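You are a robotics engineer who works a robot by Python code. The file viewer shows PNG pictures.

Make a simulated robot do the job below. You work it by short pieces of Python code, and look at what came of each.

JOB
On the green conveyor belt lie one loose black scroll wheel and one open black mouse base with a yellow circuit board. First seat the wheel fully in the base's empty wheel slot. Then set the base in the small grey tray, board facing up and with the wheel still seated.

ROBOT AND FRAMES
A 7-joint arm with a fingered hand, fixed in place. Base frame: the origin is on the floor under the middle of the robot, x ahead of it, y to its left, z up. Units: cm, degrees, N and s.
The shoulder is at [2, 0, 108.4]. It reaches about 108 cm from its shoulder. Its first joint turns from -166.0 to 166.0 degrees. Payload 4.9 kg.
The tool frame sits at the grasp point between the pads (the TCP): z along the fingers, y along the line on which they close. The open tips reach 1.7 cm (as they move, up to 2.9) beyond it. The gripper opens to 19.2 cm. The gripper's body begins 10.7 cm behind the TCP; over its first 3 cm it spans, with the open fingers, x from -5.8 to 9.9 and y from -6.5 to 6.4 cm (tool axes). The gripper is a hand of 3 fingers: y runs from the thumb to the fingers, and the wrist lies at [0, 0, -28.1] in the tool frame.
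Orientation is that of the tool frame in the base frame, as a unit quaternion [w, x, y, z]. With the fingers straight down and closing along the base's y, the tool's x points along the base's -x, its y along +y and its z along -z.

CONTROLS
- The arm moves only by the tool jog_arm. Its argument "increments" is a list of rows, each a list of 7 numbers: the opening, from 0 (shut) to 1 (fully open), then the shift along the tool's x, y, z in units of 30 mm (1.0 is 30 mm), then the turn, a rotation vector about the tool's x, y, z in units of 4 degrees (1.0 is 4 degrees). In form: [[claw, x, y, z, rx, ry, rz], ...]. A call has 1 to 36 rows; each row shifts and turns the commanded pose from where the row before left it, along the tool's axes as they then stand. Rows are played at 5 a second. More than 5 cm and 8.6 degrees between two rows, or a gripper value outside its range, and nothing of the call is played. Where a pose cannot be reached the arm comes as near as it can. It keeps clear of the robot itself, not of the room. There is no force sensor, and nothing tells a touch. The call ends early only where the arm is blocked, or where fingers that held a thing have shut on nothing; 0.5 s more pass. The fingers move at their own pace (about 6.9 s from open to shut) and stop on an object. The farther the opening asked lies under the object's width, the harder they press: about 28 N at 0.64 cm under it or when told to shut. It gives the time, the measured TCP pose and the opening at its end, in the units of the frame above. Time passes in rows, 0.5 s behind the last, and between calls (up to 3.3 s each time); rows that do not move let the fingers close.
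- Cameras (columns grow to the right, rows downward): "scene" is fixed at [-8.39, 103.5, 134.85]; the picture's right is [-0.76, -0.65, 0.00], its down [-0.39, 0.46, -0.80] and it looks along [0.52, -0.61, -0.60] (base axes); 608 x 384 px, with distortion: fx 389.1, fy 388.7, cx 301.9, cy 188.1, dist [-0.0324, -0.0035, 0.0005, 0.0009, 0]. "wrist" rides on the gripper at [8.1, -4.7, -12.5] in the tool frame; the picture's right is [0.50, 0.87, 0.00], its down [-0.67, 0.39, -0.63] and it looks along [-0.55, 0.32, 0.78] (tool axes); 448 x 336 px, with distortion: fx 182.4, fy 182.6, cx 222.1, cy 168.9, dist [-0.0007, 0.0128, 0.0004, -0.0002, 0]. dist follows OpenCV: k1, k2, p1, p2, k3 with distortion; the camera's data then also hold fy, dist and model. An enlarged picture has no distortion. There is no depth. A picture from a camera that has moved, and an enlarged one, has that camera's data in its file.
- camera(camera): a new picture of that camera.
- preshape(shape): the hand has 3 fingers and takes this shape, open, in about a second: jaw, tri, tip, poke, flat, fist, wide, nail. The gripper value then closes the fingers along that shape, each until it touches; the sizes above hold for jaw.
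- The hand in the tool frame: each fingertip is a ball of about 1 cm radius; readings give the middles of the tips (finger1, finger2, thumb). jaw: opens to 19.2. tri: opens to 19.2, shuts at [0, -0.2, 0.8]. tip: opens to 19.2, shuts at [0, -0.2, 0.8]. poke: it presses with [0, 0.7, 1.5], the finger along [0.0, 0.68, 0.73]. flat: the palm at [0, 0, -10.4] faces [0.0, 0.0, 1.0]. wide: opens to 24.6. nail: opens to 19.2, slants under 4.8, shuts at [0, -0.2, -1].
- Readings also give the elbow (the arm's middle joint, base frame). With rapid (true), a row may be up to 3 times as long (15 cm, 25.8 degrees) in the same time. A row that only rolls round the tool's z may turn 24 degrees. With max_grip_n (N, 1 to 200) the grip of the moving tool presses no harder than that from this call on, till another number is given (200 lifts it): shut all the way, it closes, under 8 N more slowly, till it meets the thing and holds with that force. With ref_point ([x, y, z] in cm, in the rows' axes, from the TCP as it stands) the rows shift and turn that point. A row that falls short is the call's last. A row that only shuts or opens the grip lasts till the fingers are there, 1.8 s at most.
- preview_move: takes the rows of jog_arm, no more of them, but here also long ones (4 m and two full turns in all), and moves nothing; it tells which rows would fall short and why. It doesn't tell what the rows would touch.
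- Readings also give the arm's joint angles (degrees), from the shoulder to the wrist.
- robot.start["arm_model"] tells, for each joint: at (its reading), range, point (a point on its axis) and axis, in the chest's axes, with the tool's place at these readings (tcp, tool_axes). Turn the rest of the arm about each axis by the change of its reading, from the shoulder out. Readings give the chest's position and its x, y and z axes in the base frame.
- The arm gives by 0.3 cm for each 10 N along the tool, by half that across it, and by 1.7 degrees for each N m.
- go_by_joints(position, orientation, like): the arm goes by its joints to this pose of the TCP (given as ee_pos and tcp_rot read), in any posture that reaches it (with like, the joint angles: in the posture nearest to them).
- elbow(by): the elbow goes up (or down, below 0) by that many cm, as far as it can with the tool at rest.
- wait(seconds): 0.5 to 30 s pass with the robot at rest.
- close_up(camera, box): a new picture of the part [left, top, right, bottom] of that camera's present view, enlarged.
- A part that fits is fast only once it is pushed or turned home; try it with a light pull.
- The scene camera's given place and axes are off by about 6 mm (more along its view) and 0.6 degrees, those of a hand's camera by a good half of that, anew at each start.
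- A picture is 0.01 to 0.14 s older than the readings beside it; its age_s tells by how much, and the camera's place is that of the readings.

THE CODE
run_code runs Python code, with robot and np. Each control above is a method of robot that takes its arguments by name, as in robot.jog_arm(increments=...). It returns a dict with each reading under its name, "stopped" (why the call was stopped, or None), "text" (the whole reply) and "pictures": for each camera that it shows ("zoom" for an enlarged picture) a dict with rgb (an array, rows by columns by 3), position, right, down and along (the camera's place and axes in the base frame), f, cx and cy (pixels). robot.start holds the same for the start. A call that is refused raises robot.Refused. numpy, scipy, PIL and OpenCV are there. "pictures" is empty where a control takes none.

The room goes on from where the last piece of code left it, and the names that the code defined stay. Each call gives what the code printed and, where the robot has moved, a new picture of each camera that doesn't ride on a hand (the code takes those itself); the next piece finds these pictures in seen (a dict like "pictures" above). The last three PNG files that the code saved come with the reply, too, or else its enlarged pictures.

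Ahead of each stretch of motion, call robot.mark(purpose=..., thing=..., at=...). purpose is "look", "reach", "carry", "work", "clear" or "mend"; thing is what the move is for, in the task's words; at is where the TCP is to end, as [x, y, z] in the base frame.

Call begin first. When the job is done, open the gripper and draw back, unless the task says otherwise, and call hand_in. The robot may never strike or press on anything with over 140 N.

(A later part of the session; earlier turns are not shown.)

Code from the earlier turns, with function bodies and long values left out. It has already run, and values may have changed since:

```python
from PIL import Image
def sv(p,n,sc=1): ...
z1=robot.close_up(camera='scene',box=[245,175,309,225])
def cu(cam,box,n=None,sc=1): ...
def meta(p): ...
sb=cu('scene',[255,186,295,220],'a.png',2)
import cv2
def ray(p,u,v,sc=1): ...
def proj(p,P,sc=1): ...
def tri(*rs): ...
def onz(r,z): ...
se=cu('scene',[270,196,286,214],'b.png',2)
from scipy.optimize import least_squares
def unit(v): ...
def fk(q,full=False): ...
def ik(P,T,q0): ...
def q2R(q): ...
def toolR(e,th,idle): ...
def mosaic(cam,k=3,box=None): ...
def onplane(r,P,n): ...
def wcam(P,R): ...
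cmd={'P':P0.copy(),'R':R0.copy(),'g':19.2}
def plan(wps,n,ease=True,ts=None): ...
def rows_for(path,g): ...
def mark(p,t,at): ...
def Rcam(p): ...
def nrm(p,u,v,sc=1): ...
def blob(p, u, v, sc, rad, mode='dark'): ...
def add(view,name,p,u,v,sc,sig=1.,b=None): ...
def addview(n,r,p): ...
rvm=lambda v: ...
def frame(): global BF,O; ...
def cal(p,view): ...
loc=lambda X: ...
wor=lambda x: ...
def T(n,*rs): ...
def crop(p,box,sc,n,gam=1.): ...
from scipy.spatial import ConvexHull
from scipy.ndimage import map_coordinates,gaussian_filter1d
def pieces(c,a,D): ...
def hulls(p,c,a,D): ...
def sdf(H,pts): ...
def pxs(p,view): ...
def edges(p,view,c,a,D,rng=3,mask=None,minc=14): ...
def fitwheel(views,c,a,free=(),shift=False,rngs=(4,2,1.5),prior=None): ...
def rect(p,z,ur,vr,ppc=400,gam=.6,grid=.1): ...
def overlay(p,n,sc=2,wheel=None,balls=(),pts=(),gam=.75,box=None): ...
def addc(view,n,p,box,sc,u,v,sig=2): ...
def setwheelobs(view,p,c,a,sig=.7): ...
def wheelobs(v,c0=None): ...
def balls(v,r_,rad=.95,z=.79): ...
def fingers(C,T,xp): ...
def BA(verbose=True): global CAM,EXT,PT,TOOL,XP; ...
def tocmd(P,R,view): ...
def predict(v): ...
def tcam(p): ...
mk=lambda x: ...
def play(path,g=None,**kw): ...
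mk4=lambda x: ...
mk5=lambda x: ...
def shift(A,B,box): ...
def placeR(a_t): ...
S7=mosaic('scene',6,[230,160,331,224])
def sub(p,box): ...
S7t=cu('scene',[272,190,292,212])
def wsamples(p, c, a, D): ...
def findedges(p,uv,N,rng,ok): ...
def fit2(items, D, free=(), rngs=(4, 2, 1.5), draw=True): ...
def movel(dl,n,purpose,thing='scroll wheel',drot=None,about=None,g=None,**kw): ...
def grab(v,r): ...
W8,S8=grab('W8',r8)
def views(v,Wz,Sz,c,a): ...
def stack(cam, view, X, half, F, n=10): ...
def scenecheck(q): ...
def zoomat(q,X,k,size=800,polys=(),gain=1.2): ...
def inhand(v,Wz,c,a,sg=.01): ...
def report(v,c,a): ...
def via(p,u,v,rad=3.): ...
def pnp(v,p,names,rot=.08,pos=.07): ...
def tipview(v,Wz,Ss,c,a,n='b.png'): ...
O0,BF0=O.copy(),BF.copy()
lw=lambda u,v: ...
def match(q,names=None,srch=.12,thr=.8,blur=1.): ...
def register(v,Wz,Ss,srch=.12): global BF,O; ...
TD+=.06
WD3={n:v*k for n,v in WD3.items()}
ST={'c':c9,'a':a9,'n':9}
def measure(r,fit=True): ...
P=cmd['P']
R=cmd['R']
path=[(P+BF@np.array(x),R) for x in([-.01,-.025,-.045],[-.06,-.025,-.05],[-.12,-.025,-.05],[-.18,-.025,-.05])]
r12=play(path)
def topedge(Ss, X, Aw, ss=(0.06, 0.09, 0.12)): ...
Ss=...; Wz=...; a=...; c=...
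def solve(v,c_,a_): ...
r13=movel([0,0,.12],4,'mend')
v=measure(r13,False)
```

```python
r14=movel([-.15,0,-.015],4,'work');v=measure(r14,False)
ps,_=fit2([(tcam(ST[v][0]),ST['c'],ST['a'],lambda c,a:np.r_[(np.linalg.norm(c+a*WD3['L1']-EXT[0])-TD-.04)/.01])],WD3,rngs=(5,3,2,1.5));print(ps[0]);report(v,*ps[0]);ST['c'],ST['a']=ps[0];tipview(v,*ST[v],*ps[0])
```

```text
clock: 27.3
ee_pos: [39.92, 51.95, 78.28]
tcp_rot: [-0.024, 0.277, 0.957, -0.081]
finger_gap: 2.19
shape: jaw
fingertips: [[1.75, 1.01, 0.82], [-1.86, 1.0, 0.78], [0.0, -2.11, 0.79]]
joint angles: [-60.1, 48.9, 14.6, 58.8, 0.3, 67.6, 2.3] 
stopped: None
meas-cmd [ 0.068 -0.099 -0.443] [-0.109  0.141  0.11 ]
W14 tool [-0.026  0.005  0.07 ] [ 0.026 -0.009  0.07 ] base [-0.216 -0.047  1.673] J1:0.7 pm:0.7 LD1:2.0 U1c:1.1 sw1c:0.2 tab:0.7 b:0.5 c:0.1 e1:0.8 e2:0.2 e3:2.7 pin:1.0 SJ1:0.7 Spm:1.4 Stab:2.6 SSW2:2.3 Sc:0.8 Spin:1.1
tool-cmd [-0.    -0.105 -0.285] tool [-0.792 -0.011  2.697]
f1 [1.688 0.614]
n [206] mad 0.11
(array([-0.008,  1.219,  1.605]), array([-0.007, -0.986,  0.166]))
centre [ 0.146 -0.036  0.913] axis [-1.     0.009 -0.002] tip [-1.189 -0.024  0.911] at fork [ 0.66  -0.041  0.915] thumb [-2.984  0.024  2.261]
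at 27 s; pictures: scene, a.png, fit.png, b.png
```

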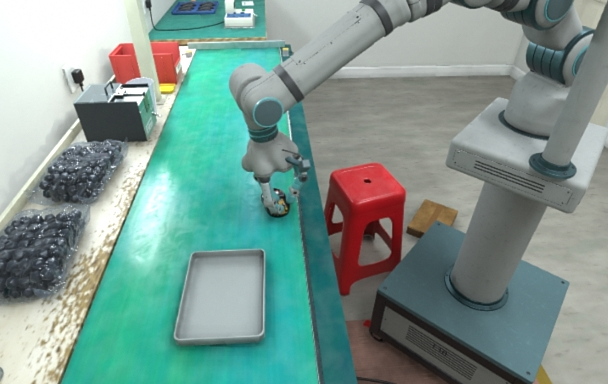

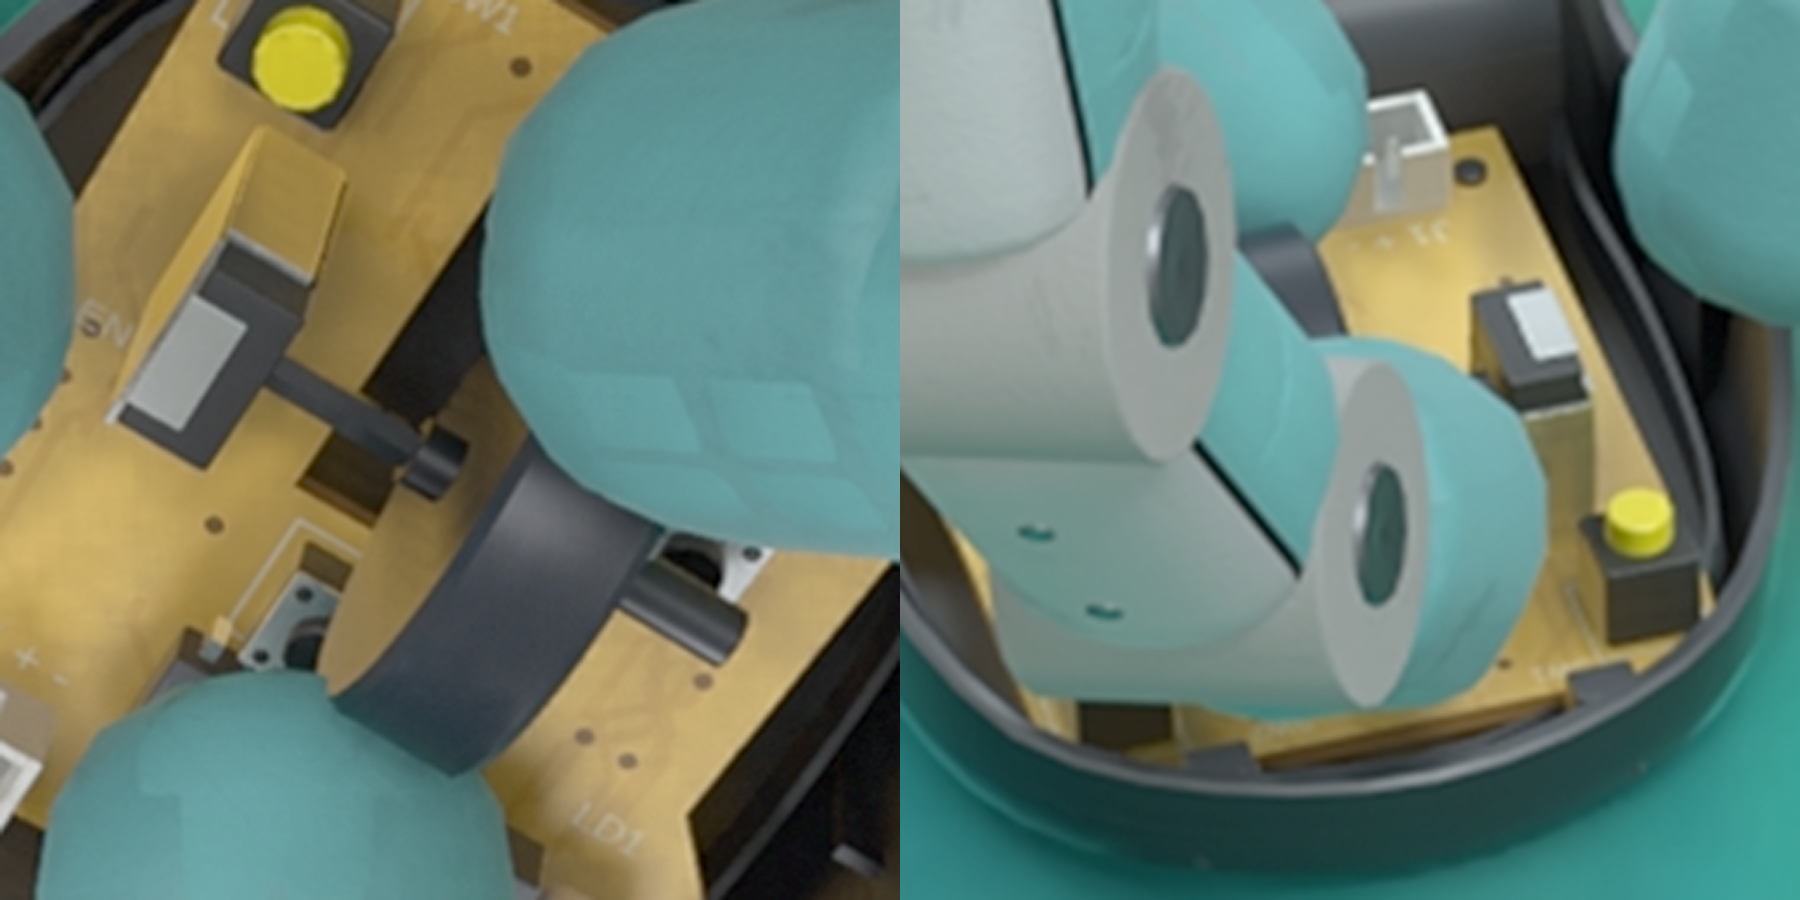

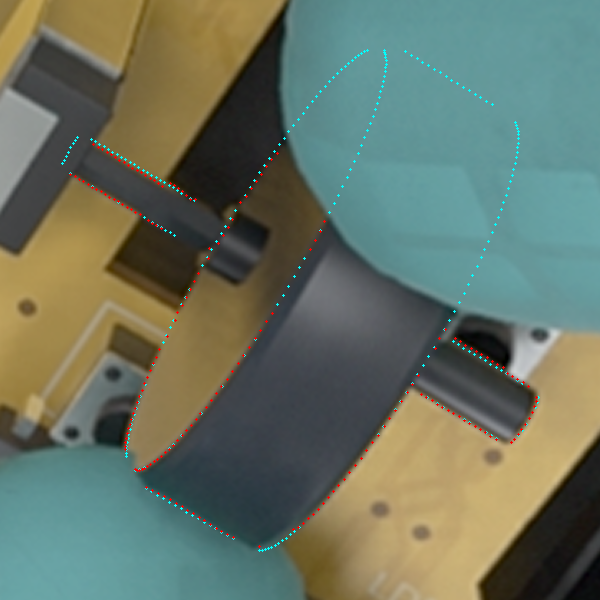

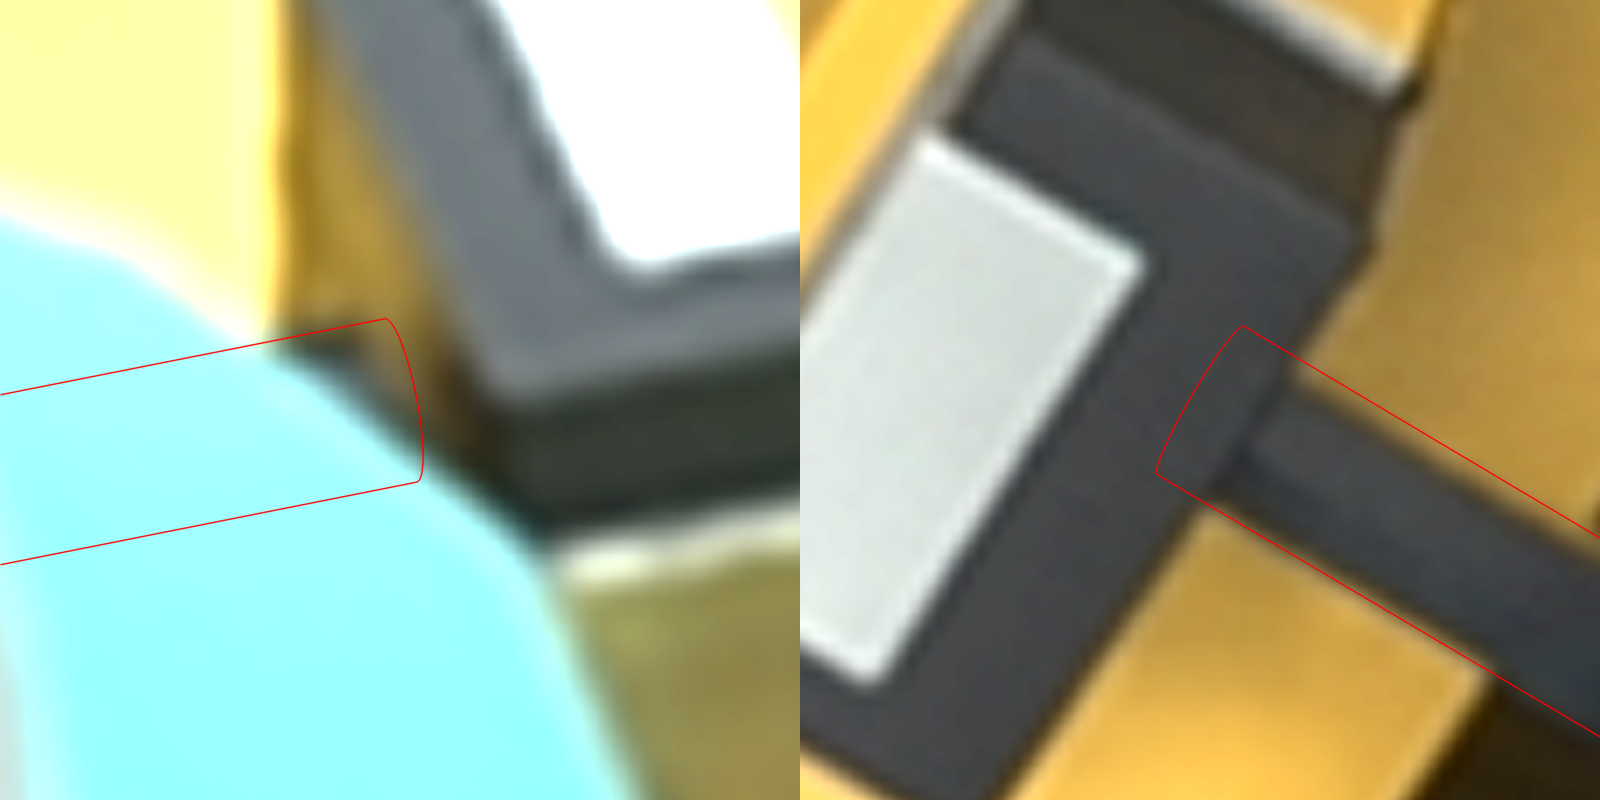

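```python
w0=lambda x:O0+np.asarray(x,float)@BF0.T
def fithole(p):
    q=cal(p,'S');o=proj(q,w0([-1.17,0,.87]))[0];k=4*5856/q['f'];n=100
    M=np.array([[k,0,n-k*o[0]],[0,k,n-k*o[1]]]);im=cv2.warpAffine(q['rgb'].astype('f4'),M,(2*n,2*n),flags=cv2.INTER_CUBIC);Yl=im[...,0]
    Y,X=np.mgrid[:2*n,:2*n];pts=np.c_[X.ravel(),Y.ravel()].astype(float)
    def poly(P):
        h=ConvexHull(proj(q,w0(P))*k+M[:,2]).equations;return np.clip(.5-(pts@h[:,:2].T+h[:,2]).max(1),0,1).reshape(2*n,2*n).astype('f4')
    m=(abs(X-n-(Y-n)*.2)<20)&(abs(Y-n)<60)
    def f(x):
        uf,zh,hs,sg,cf,c1,c2,ct,ce=x
        hole=poly([[uf,a*hs,zh+b*hs] for a in(1,-1) for b in(1,-1)]);fl=poly([[u,a*hs,zh-hs] for a in(1,-1) for u in(uf,uf-.4)])*hole
        top=poly([[u,a*.46,1.3] for a in(1,-1) for u in(uf,uf-.4)]);end=poly([[u,.46,z] for z in(0,1.3) for u in(uf,uf-.4)])
        I=cf*(1-hole-top-end)+c1*(hole-fl)+c2*fl+ct*top+ce*end
        return (cv2.GaussianBlur(I.astype('f8'),(41,41),sg)-Yl)[m]
    r=least_squares(f,[-1.168,.87,.11,3.5,130,20,60,70,30],diff_step=2e-3);print(r.x,r.fun.std())
for p in(se,sb,S7t,S7,z1['pictures']['zoom']): fithole(p)
```

```text
[ -1.165   0.853   0.124   4.619 134.549  13.311  48.718  73.498  17.207] 10.518652500724926
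[ -1.161   0.887   0.108   5.099 130.032  14.921  14.817  90.42   33.259] 8.998768662929296
[ -1.168   0.857   0.118   4.302 120.633  16.021  45.558  48.773  12.912] 6.533691956759881
[ -1.158   0.867   0.104   7.431 114.783  16.874  40.531  77.666  38.919] 5.807751320888169
[ -1.15    0.858   0.115   6.064 131.524  13.119  60.097  84.981  40.42 ] 5.578340398877275
at 27 s; pictures: none, as the robot has not moved
```

```python
def fitnow(v,dt=.04):
    Wz,Ss=ST[v]
    ps,_=fit2([(tcam(Wz),ST['c'],ST['a'],lambda c,a:np.r_[(np.linalg.norm(c+a*WD3['L1']-EXT[0])-TD-dt)/.003])],WD3,rngs=(5,3,2,1.5));c,a=ps[0];print(c,a);C,A=report(v,c,a);ST['c'],ST['a']=c,a;tipview(v,Wz,Ss,c,a)
    Pt,Rt=TOOL[v];tip=Pt+Rt@(c+a*WD3['L1']);ins=max(0,-1.17-loc(tip)[0]);print('scene off',topedge(Ss,tip,Rt@a,np.array([.04,.06,.08])+ins));return C,A
fitnow('W14')
r15=movel([.035,.025,-.045],3,'mend');v=measure(r15,False);fitnow(v)
```

```text
n [206] mad 0.108
[-0.002  1.215  1.595] [-0.007 -0.986  0.166]
centre [ 0.144 -0.03   0.924] axis [-1.     0.009 -0.002] tip [-1.191 -0.018  0.921] at fork [ 0.66  -0.035  0.925] thumb [-2.984  0.024  2.261]
scene off [0.006 0.004 0.004]
clock: 28.0
ee_pos: [39.92, 51.97, 78.24]
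tcp_rot: [-0.024, 0.277, 0.957, -0.081]
finger_gap: 2.21
shape: jaw
fingertips: [[1.75, 1.01, 0.82], [-1.82, 0.98, 0.67], [0.0, -2.11, 0.79]]
joint angles: [-60.1, 49.0, 14.7, 58.8, 0.3, 67.6, 2.3] 
stopped: None
meas-cmd [ 0.071 -0.122 -0.438] [-0.109  0.141  0.11 ]
W15 tool [-0.028  0.015  0.082] [0.026 0.039 0.009] base [-0.213 -0.042  1.615] J1:0.1 pm:1.5 LD1:1.5 U1c:1.2 sw1c:0.3 tab:1.3 b:0.5 c:0.4 e1:0.7 e2:0.2 e3:1.7 pin:1.1 SJ1:0.3 Spm:1.2 Stab:1.4 Sc:1.2 Spin:1.7
tool-cmd [-0.022 -0.106 -0.273] tool [-0.783  0.006  2.664]
f1 [2.784 0.043]
n [212] mad 0.108
[-0.024  1.212  1.604] [ 0.009 -0.987  0.159]
centre [ 0.148 -0.033  0.883] axis [-1.     0.025  0.005] tip [-1.187  0.001  0.889] at fork [ 0.66  -0.046  0.88 ] thumb [-2.974  0.042  2.229]
scene off [-0.01  -0.01  -0.012]
at 28 s; pictures: scene, a.png, fit.png, b.png
```

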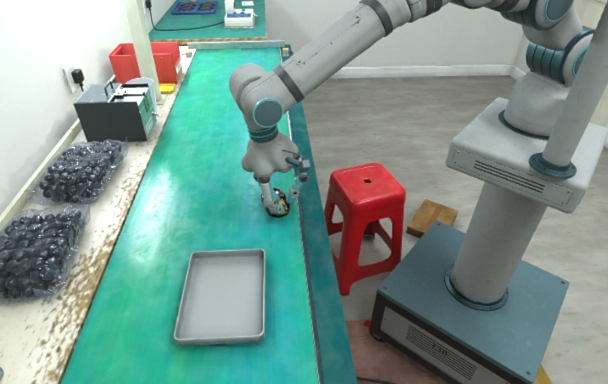

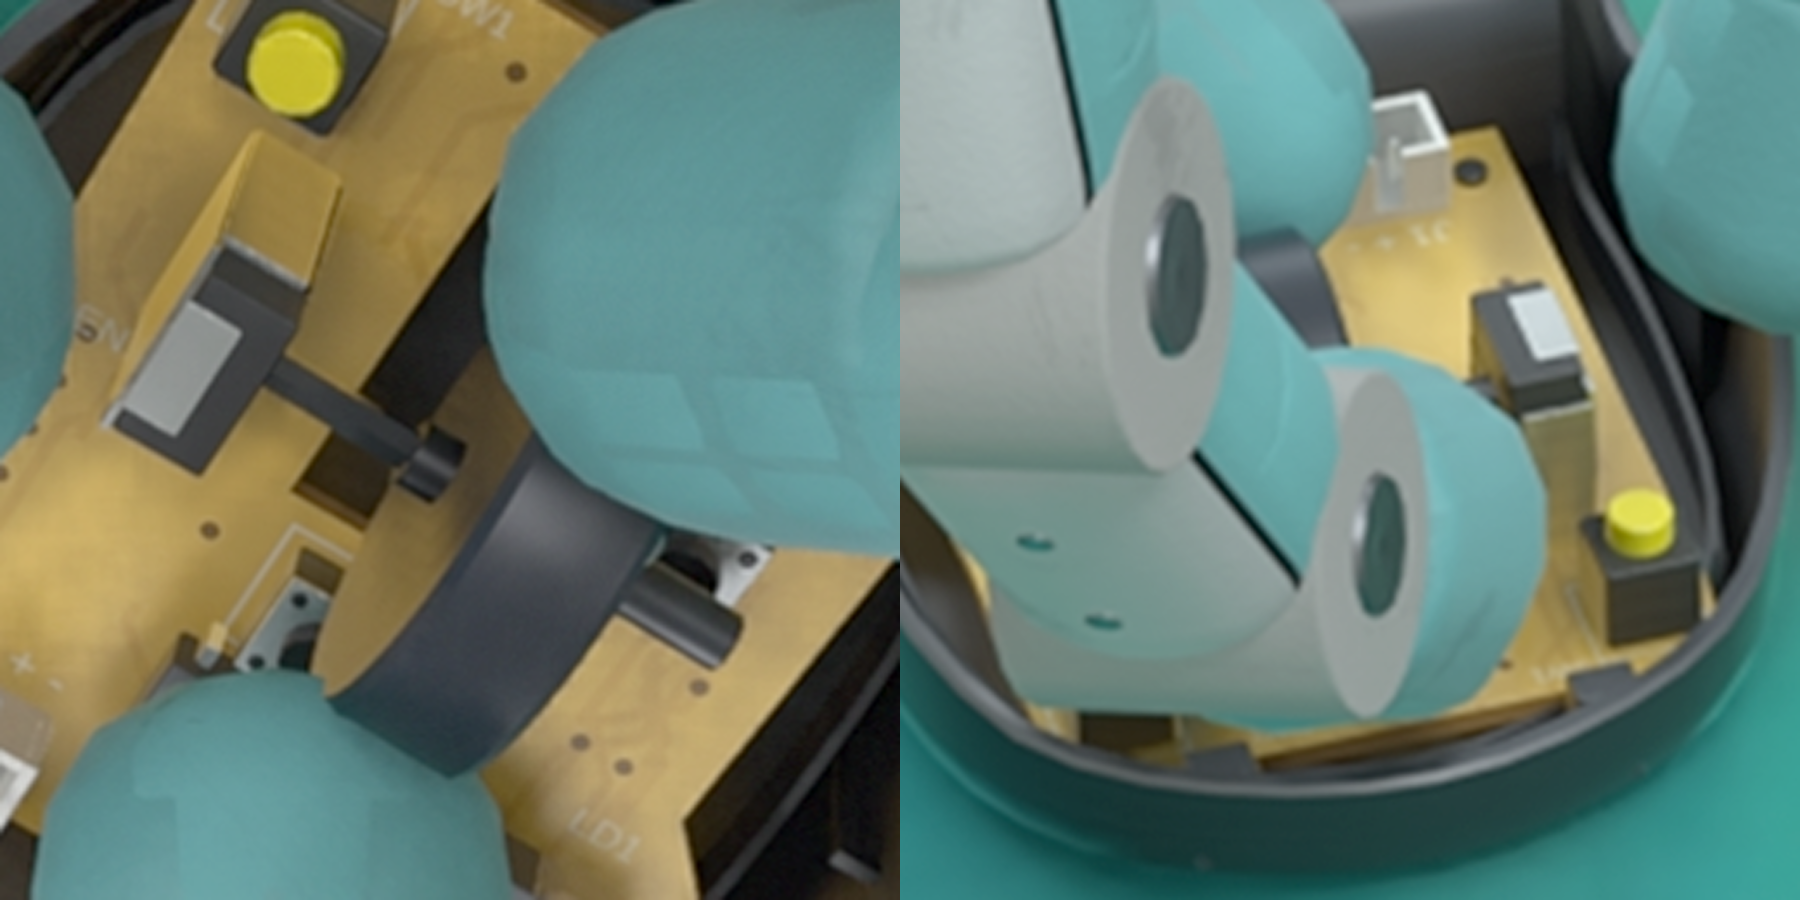

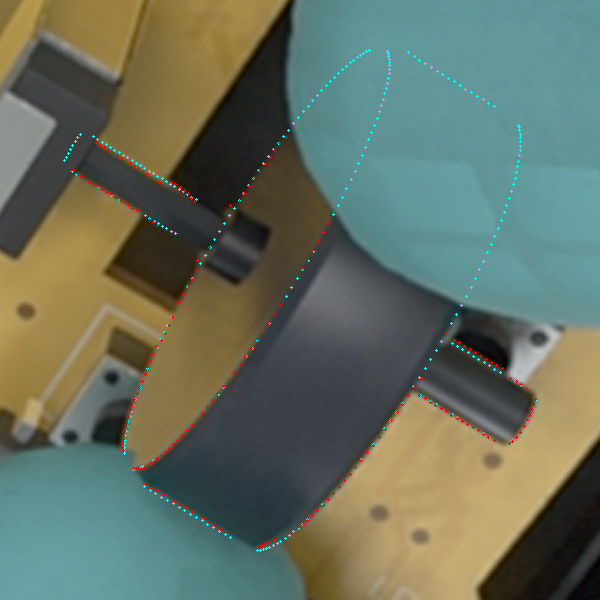

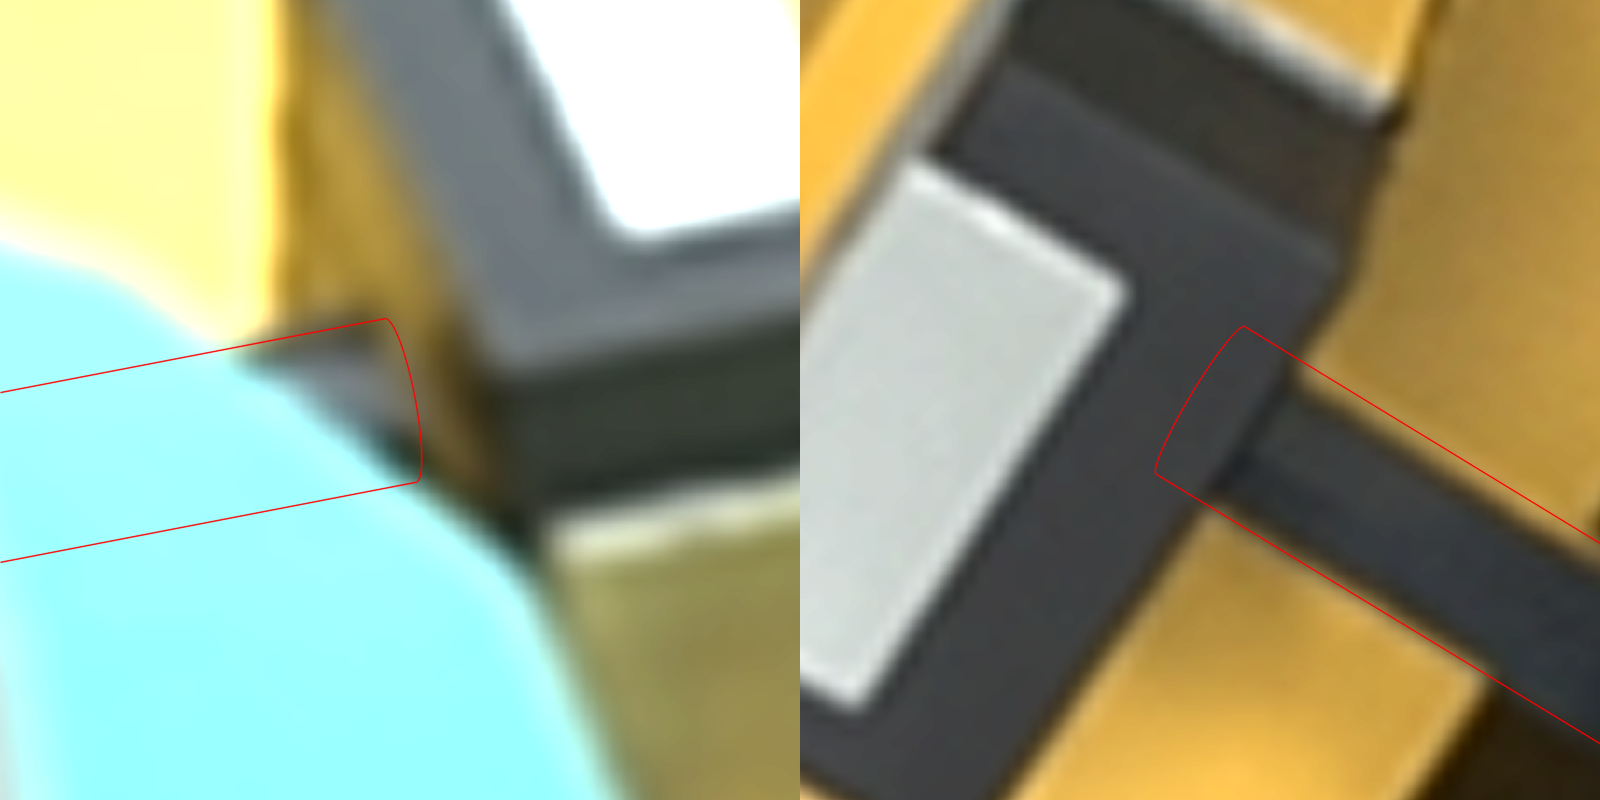

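```python
def steps(xs,purpose='work',g=None,**kw):
    P=cmd['P'];R=cmd['R'];mark(purpose,'scroll wheel',TOOL['W%d'%ST['n']][0]+BF@np.array(xs[-1]))
    return play([(P+BF@np.array(x,float),R) for x in xs],g,**kw)
r16=steps([[0,.005,-.02],[-.03,.01,-.028],[-.06,.015,-.033],[-.09,.02,-.037],[-.12,.025,-.04]]);v=measure(r16,False);fitnow(v)
```

```text
clock: 29.2
ee_pos: [39.83, 51.92, 78.41]
tcp_rot: [-0.024, 0.277, 0.957, -0.081]
finger_gap: 2.21
shape: jaw
fingertips: [[1.77, 1.08, 0.77], [-1.78, 1.09, 0.85], [0.0, -2.11, 0.79]]
joint angles: [-60.2, 48.8, 14.7, 59.0, 0.3, 67.4, 2.4] 
stopped: None
meas-cmd [ 0.065 -0.083 -0.228] [-0.109  0.141  0.11 ]
W16 tool [ 0.027 -0.003 -0.06 ] [ 0.05  -0.016 -0.035] base [-0.233 -0.034  1.791] J1:0.7 pm:0.9 U1c:1.7 sw1c:0.4 tab:0.4 b:0.3 c:0.4 e1:0.3 e2:0.5 e3:0.9 pin:1.1 SJ1:0.7 Spm:1.4 Stab:2.2 Sc:1.1 Spin:0.7
tool-cmd [ 0.024 -0.054 -0.238] tool [-0.836  0.078  2.66 ]
f1 [7.373 4.247]
n [201] mad 0.196
[-0.001  1.274  1.587] [ 0.023 -0.984  0.175]
centre [0.16  0.058 0.885] axis [-0.999  0.042 -0.011] tip [-1.174  0.113  0.87 ] at fork [0.66  0.037 0.891] thumb [-3.027  0.119  2.224]
scene off [-0.035 -0.084  0.013]
at 29 s; pictures: scene, a.png, fit.png, b.png
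```

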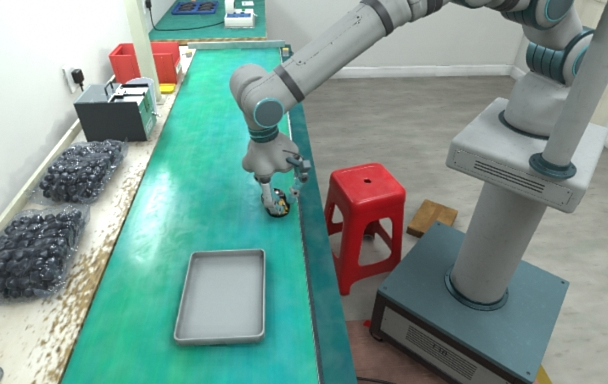

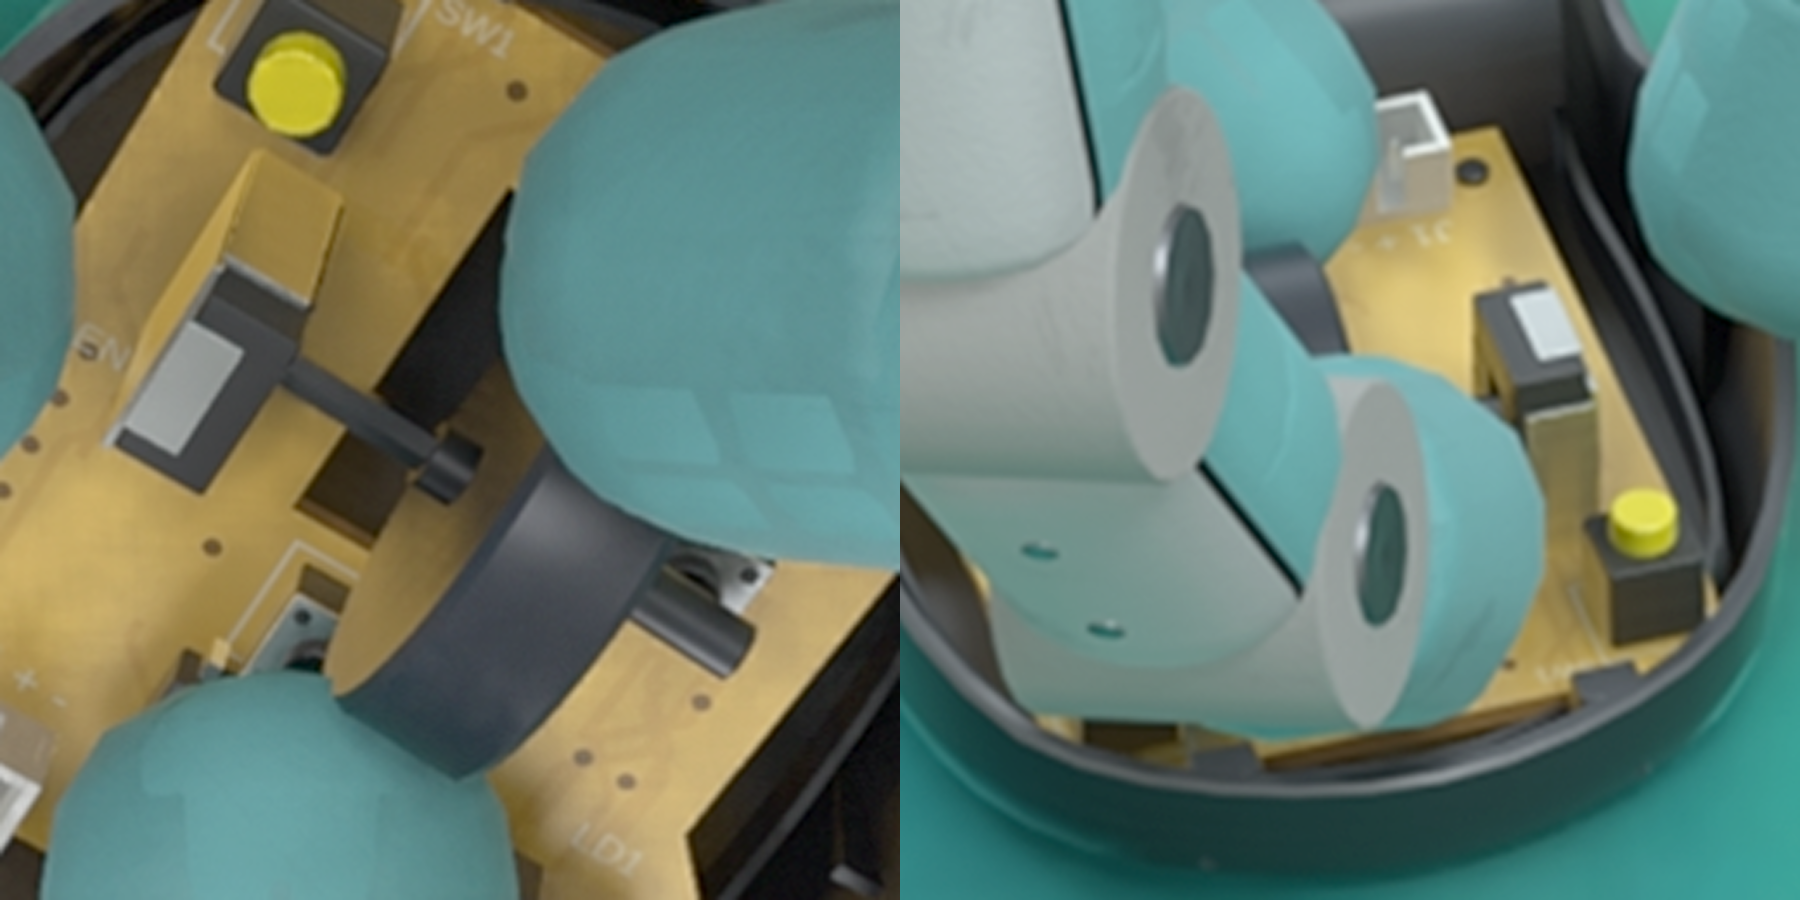

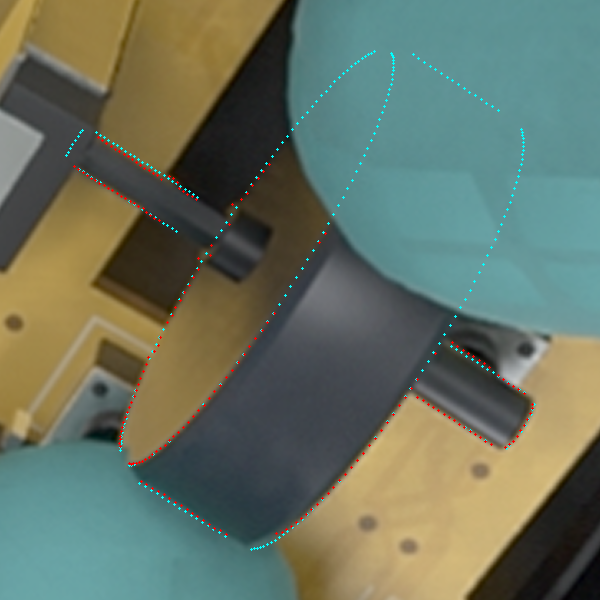

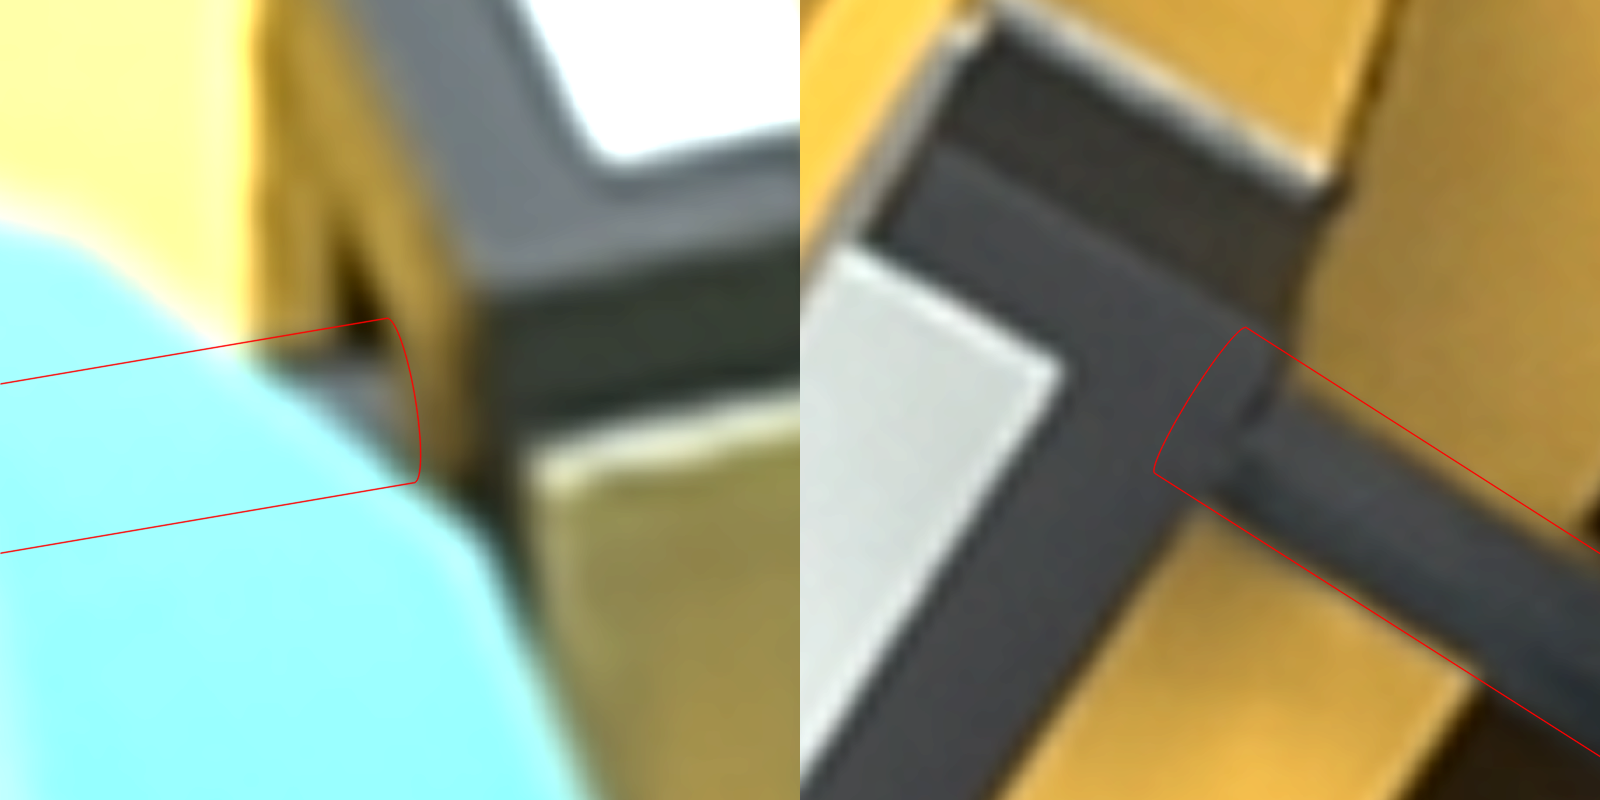

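```python
def wheeltop(v,c,a):
    Ss=ST[v][1];Pt,Rt=TOOL[v];C=Pt+Rt@c;A=Rt@a;n=unit(np.cross(A,Ss['position']-C));n*=np.sign(n[2]);out=[]
    for s_ in(.05,.12,.2):
        o=proj(Ss,C+A*s_+n*1.2)[0];ys=np.arange(-9,9,.1);g=map_coordinates(Ss['rgb'][...,1].astype(float),[o[1]+ys,o[0]+0*ys],order=3)
        out.append(ys[(-gaussian_filter1d(g,6,order=1)).argmax()]/63.5)
    print('wheel top off',np.round(out,3))
wheeltop('W16',ST['c'],ST['a'])
r17=steps([[-.01,-.02,.005],[-.02,-.04,.01],[-.03,-.05,.015]],'mend');v=measure(r17,False);fitnow(v);wheeltop(v,ST['c'],ST['a'])
```

```text
wheel top off [0.041 0.044 0.038]
clock: 30.0
ee_pos: [39.78, 51.89, 78.25]
tcp_rot: [-0.024, 0.277, 0.957, -0.081]
finger_gap: 2.2
shape: jaw
fingertips: [[1.76, 1.05, 0.88], [-1.82, 1.03, 0.67], [0.0, -2.11, 0.79]]
joint angles: [-60.1, 48.8, 14.8, 59.0, 0.3, 67.4, 2.3] 
stopped: None
meas-cmd [-0.012 -0.061 -0.403] [-0.109  0.141  0.11 ]
W17 tool [0.035 0.01  0.083] [ 0.035  0.018 -0.054] base [-0.254 -0.034  1.891] J1:0.1 pm:0.2 U1c:1.5 sw1c:0.8 tab:0.8 b:0.5 c:0.5 e1:0.1 e2:0.6 e3:1.3 pin:0.5 SJ1:0.7 Spm:2.5 Stab:1.5 Spin:1.1
tool-cmd [ 0.034 -0.073 -0.296] tool [-0.835  0.011  2.616]
f1 [6.435 1.759]
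n [201] mad 0.122
[0.009 1.261 1.578] [ 0.025 -0.982  0.189]
centre [ 0.15  -0.003  0.853] axis [-0.999  0.047 -0.025] tip [-1.183  0.06   0.82 ] at fork [ 0.66  -0.026  0.866] thumb [-3.026  0.058  2.18 ]
scene off [-0.081  0.006  0.009]
wheel top off [0.038 0.033 0.031]
at 30 s; pictures: scene, a.png, fit.png, b.png
```

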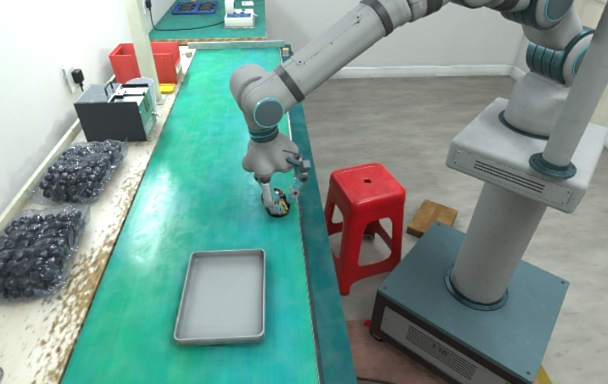

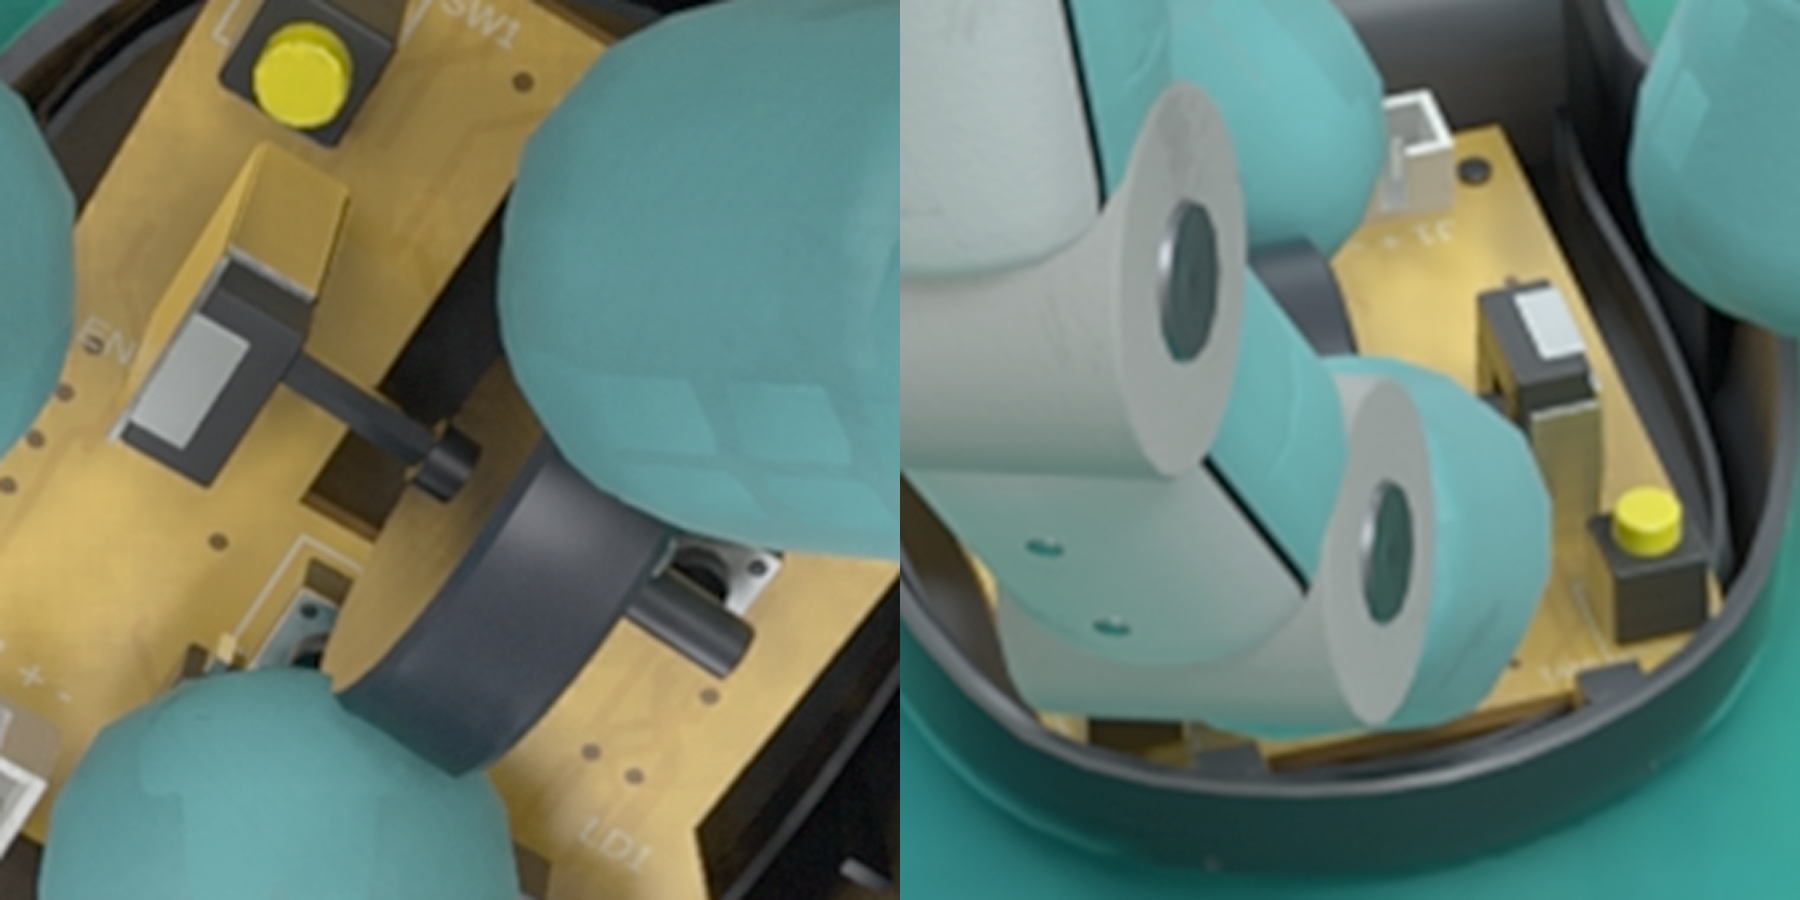

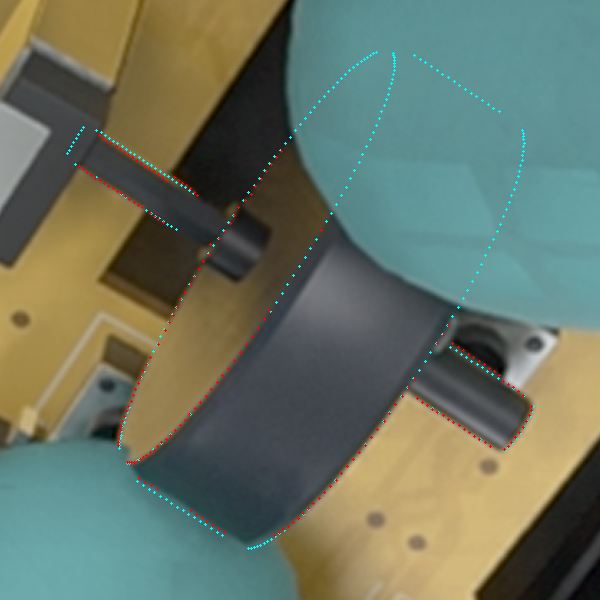

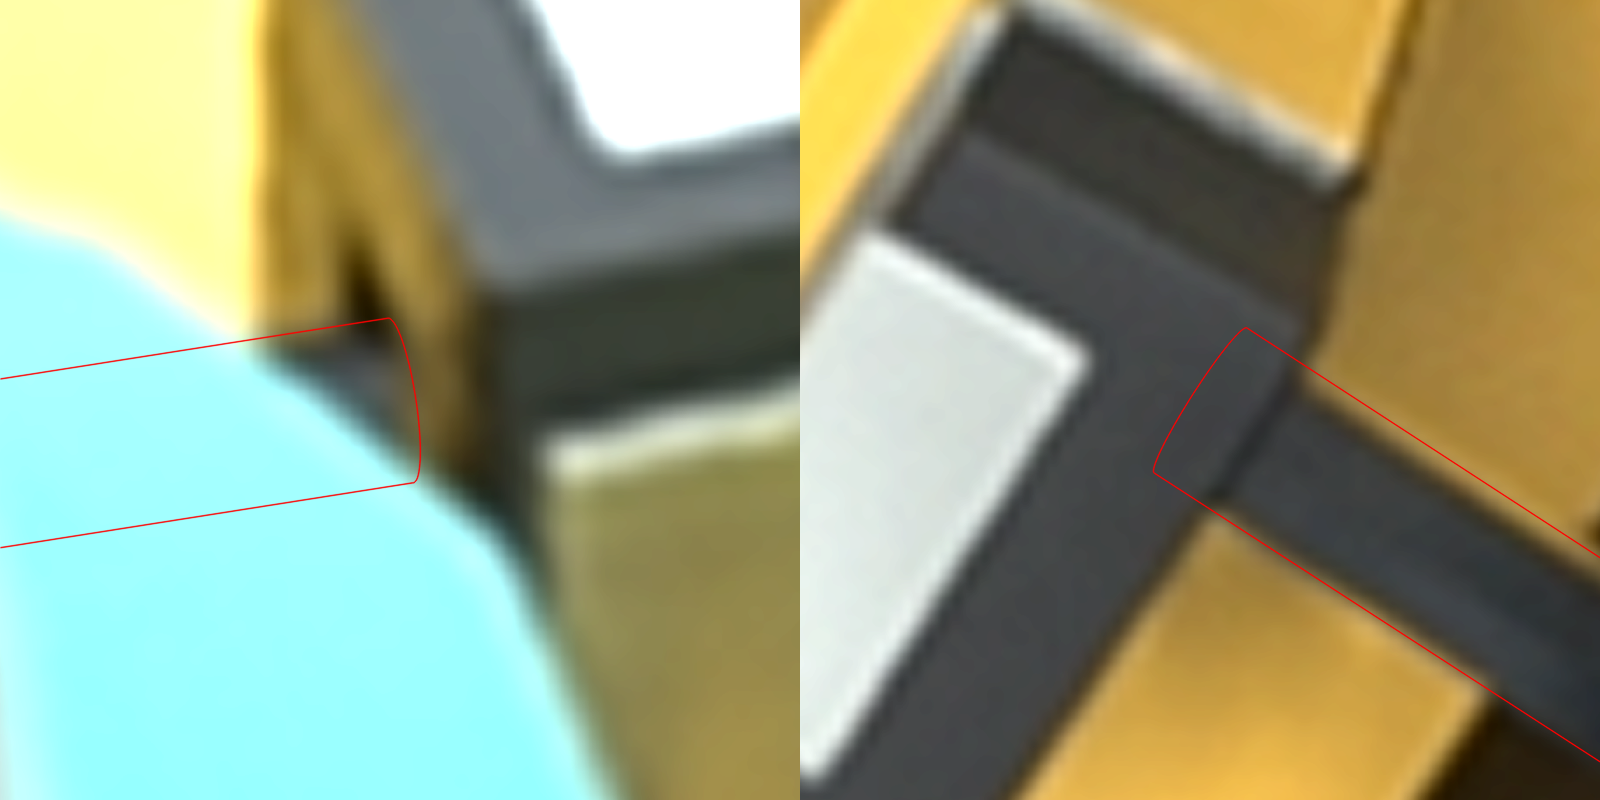

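```python
P=cmd['P'];R=cmd['R'];mark('mend','scroll wheel',TOOL['W17'][0]+BF@[0,-.015,.03])
r18=play([(P+BF@np.array([0,-.015,.03])*k,R@rvm([0,0,-1.2*k])) for k in(.4,.8,1)])
v=measure(r18,False);fitnow(v);wheeltop(v,ST['c'],ST['a'])
```

```text
clock: 30.7
ee_pos: [39.9, 51.8, 78.32]
tcp_rot: [-0.024, 0.27, 0.959, -0.08]
finger_gap: 2.19
shape: jaw
fingertips: [[1.76, 1.05, 0.88], [-1.82, 1.03, 0.67], [0.0, -2.11, 0.79]]
joint angles: [-60.1, 48.6, 14.8, 59.2, 0.2, 67.3, 1.5] 
stopped: None
meas-cmd [ 0.095 -0.143 -0.363] [-0.07  -0.    -0.245]
W18 tool [0.095 0.085 0.055] [ 0.054  0.    -0.047] base [-0.275 -0.086  1.974] J1:0.3 pm:1.7 U1c:0.9 sw1c:0.3 tab:0.4 b:0.8 c:0.5 e1:0.6 e2:0.3 e3:0.8 pin:1.3 SJ1:0.3 Spm:0.9 Stab:0.8 Spin:1.2
tool-cmd [ 0.027 -0.085 -0.245] tool [-0.819  0.035  2.697]
f1 [4.474 1.281]
n [195] mad 0.116
[-0.004  1.234  1.599] [ 0.021 -0.985  0.172]
centre [0.138 0.025 0.918] axis [-1.     0.029 -0.01 ] tip [-1.196  0.064  0.905] at fork [0.66  0.01  0.923] thumb [-3.01   0.054  2.258]
scene off [0.001 0.013 0.01 ]
wheel top off [0.031 0.033 0.028]
at 31 s; pictures: scene, a.png, fit.png, b.png
```

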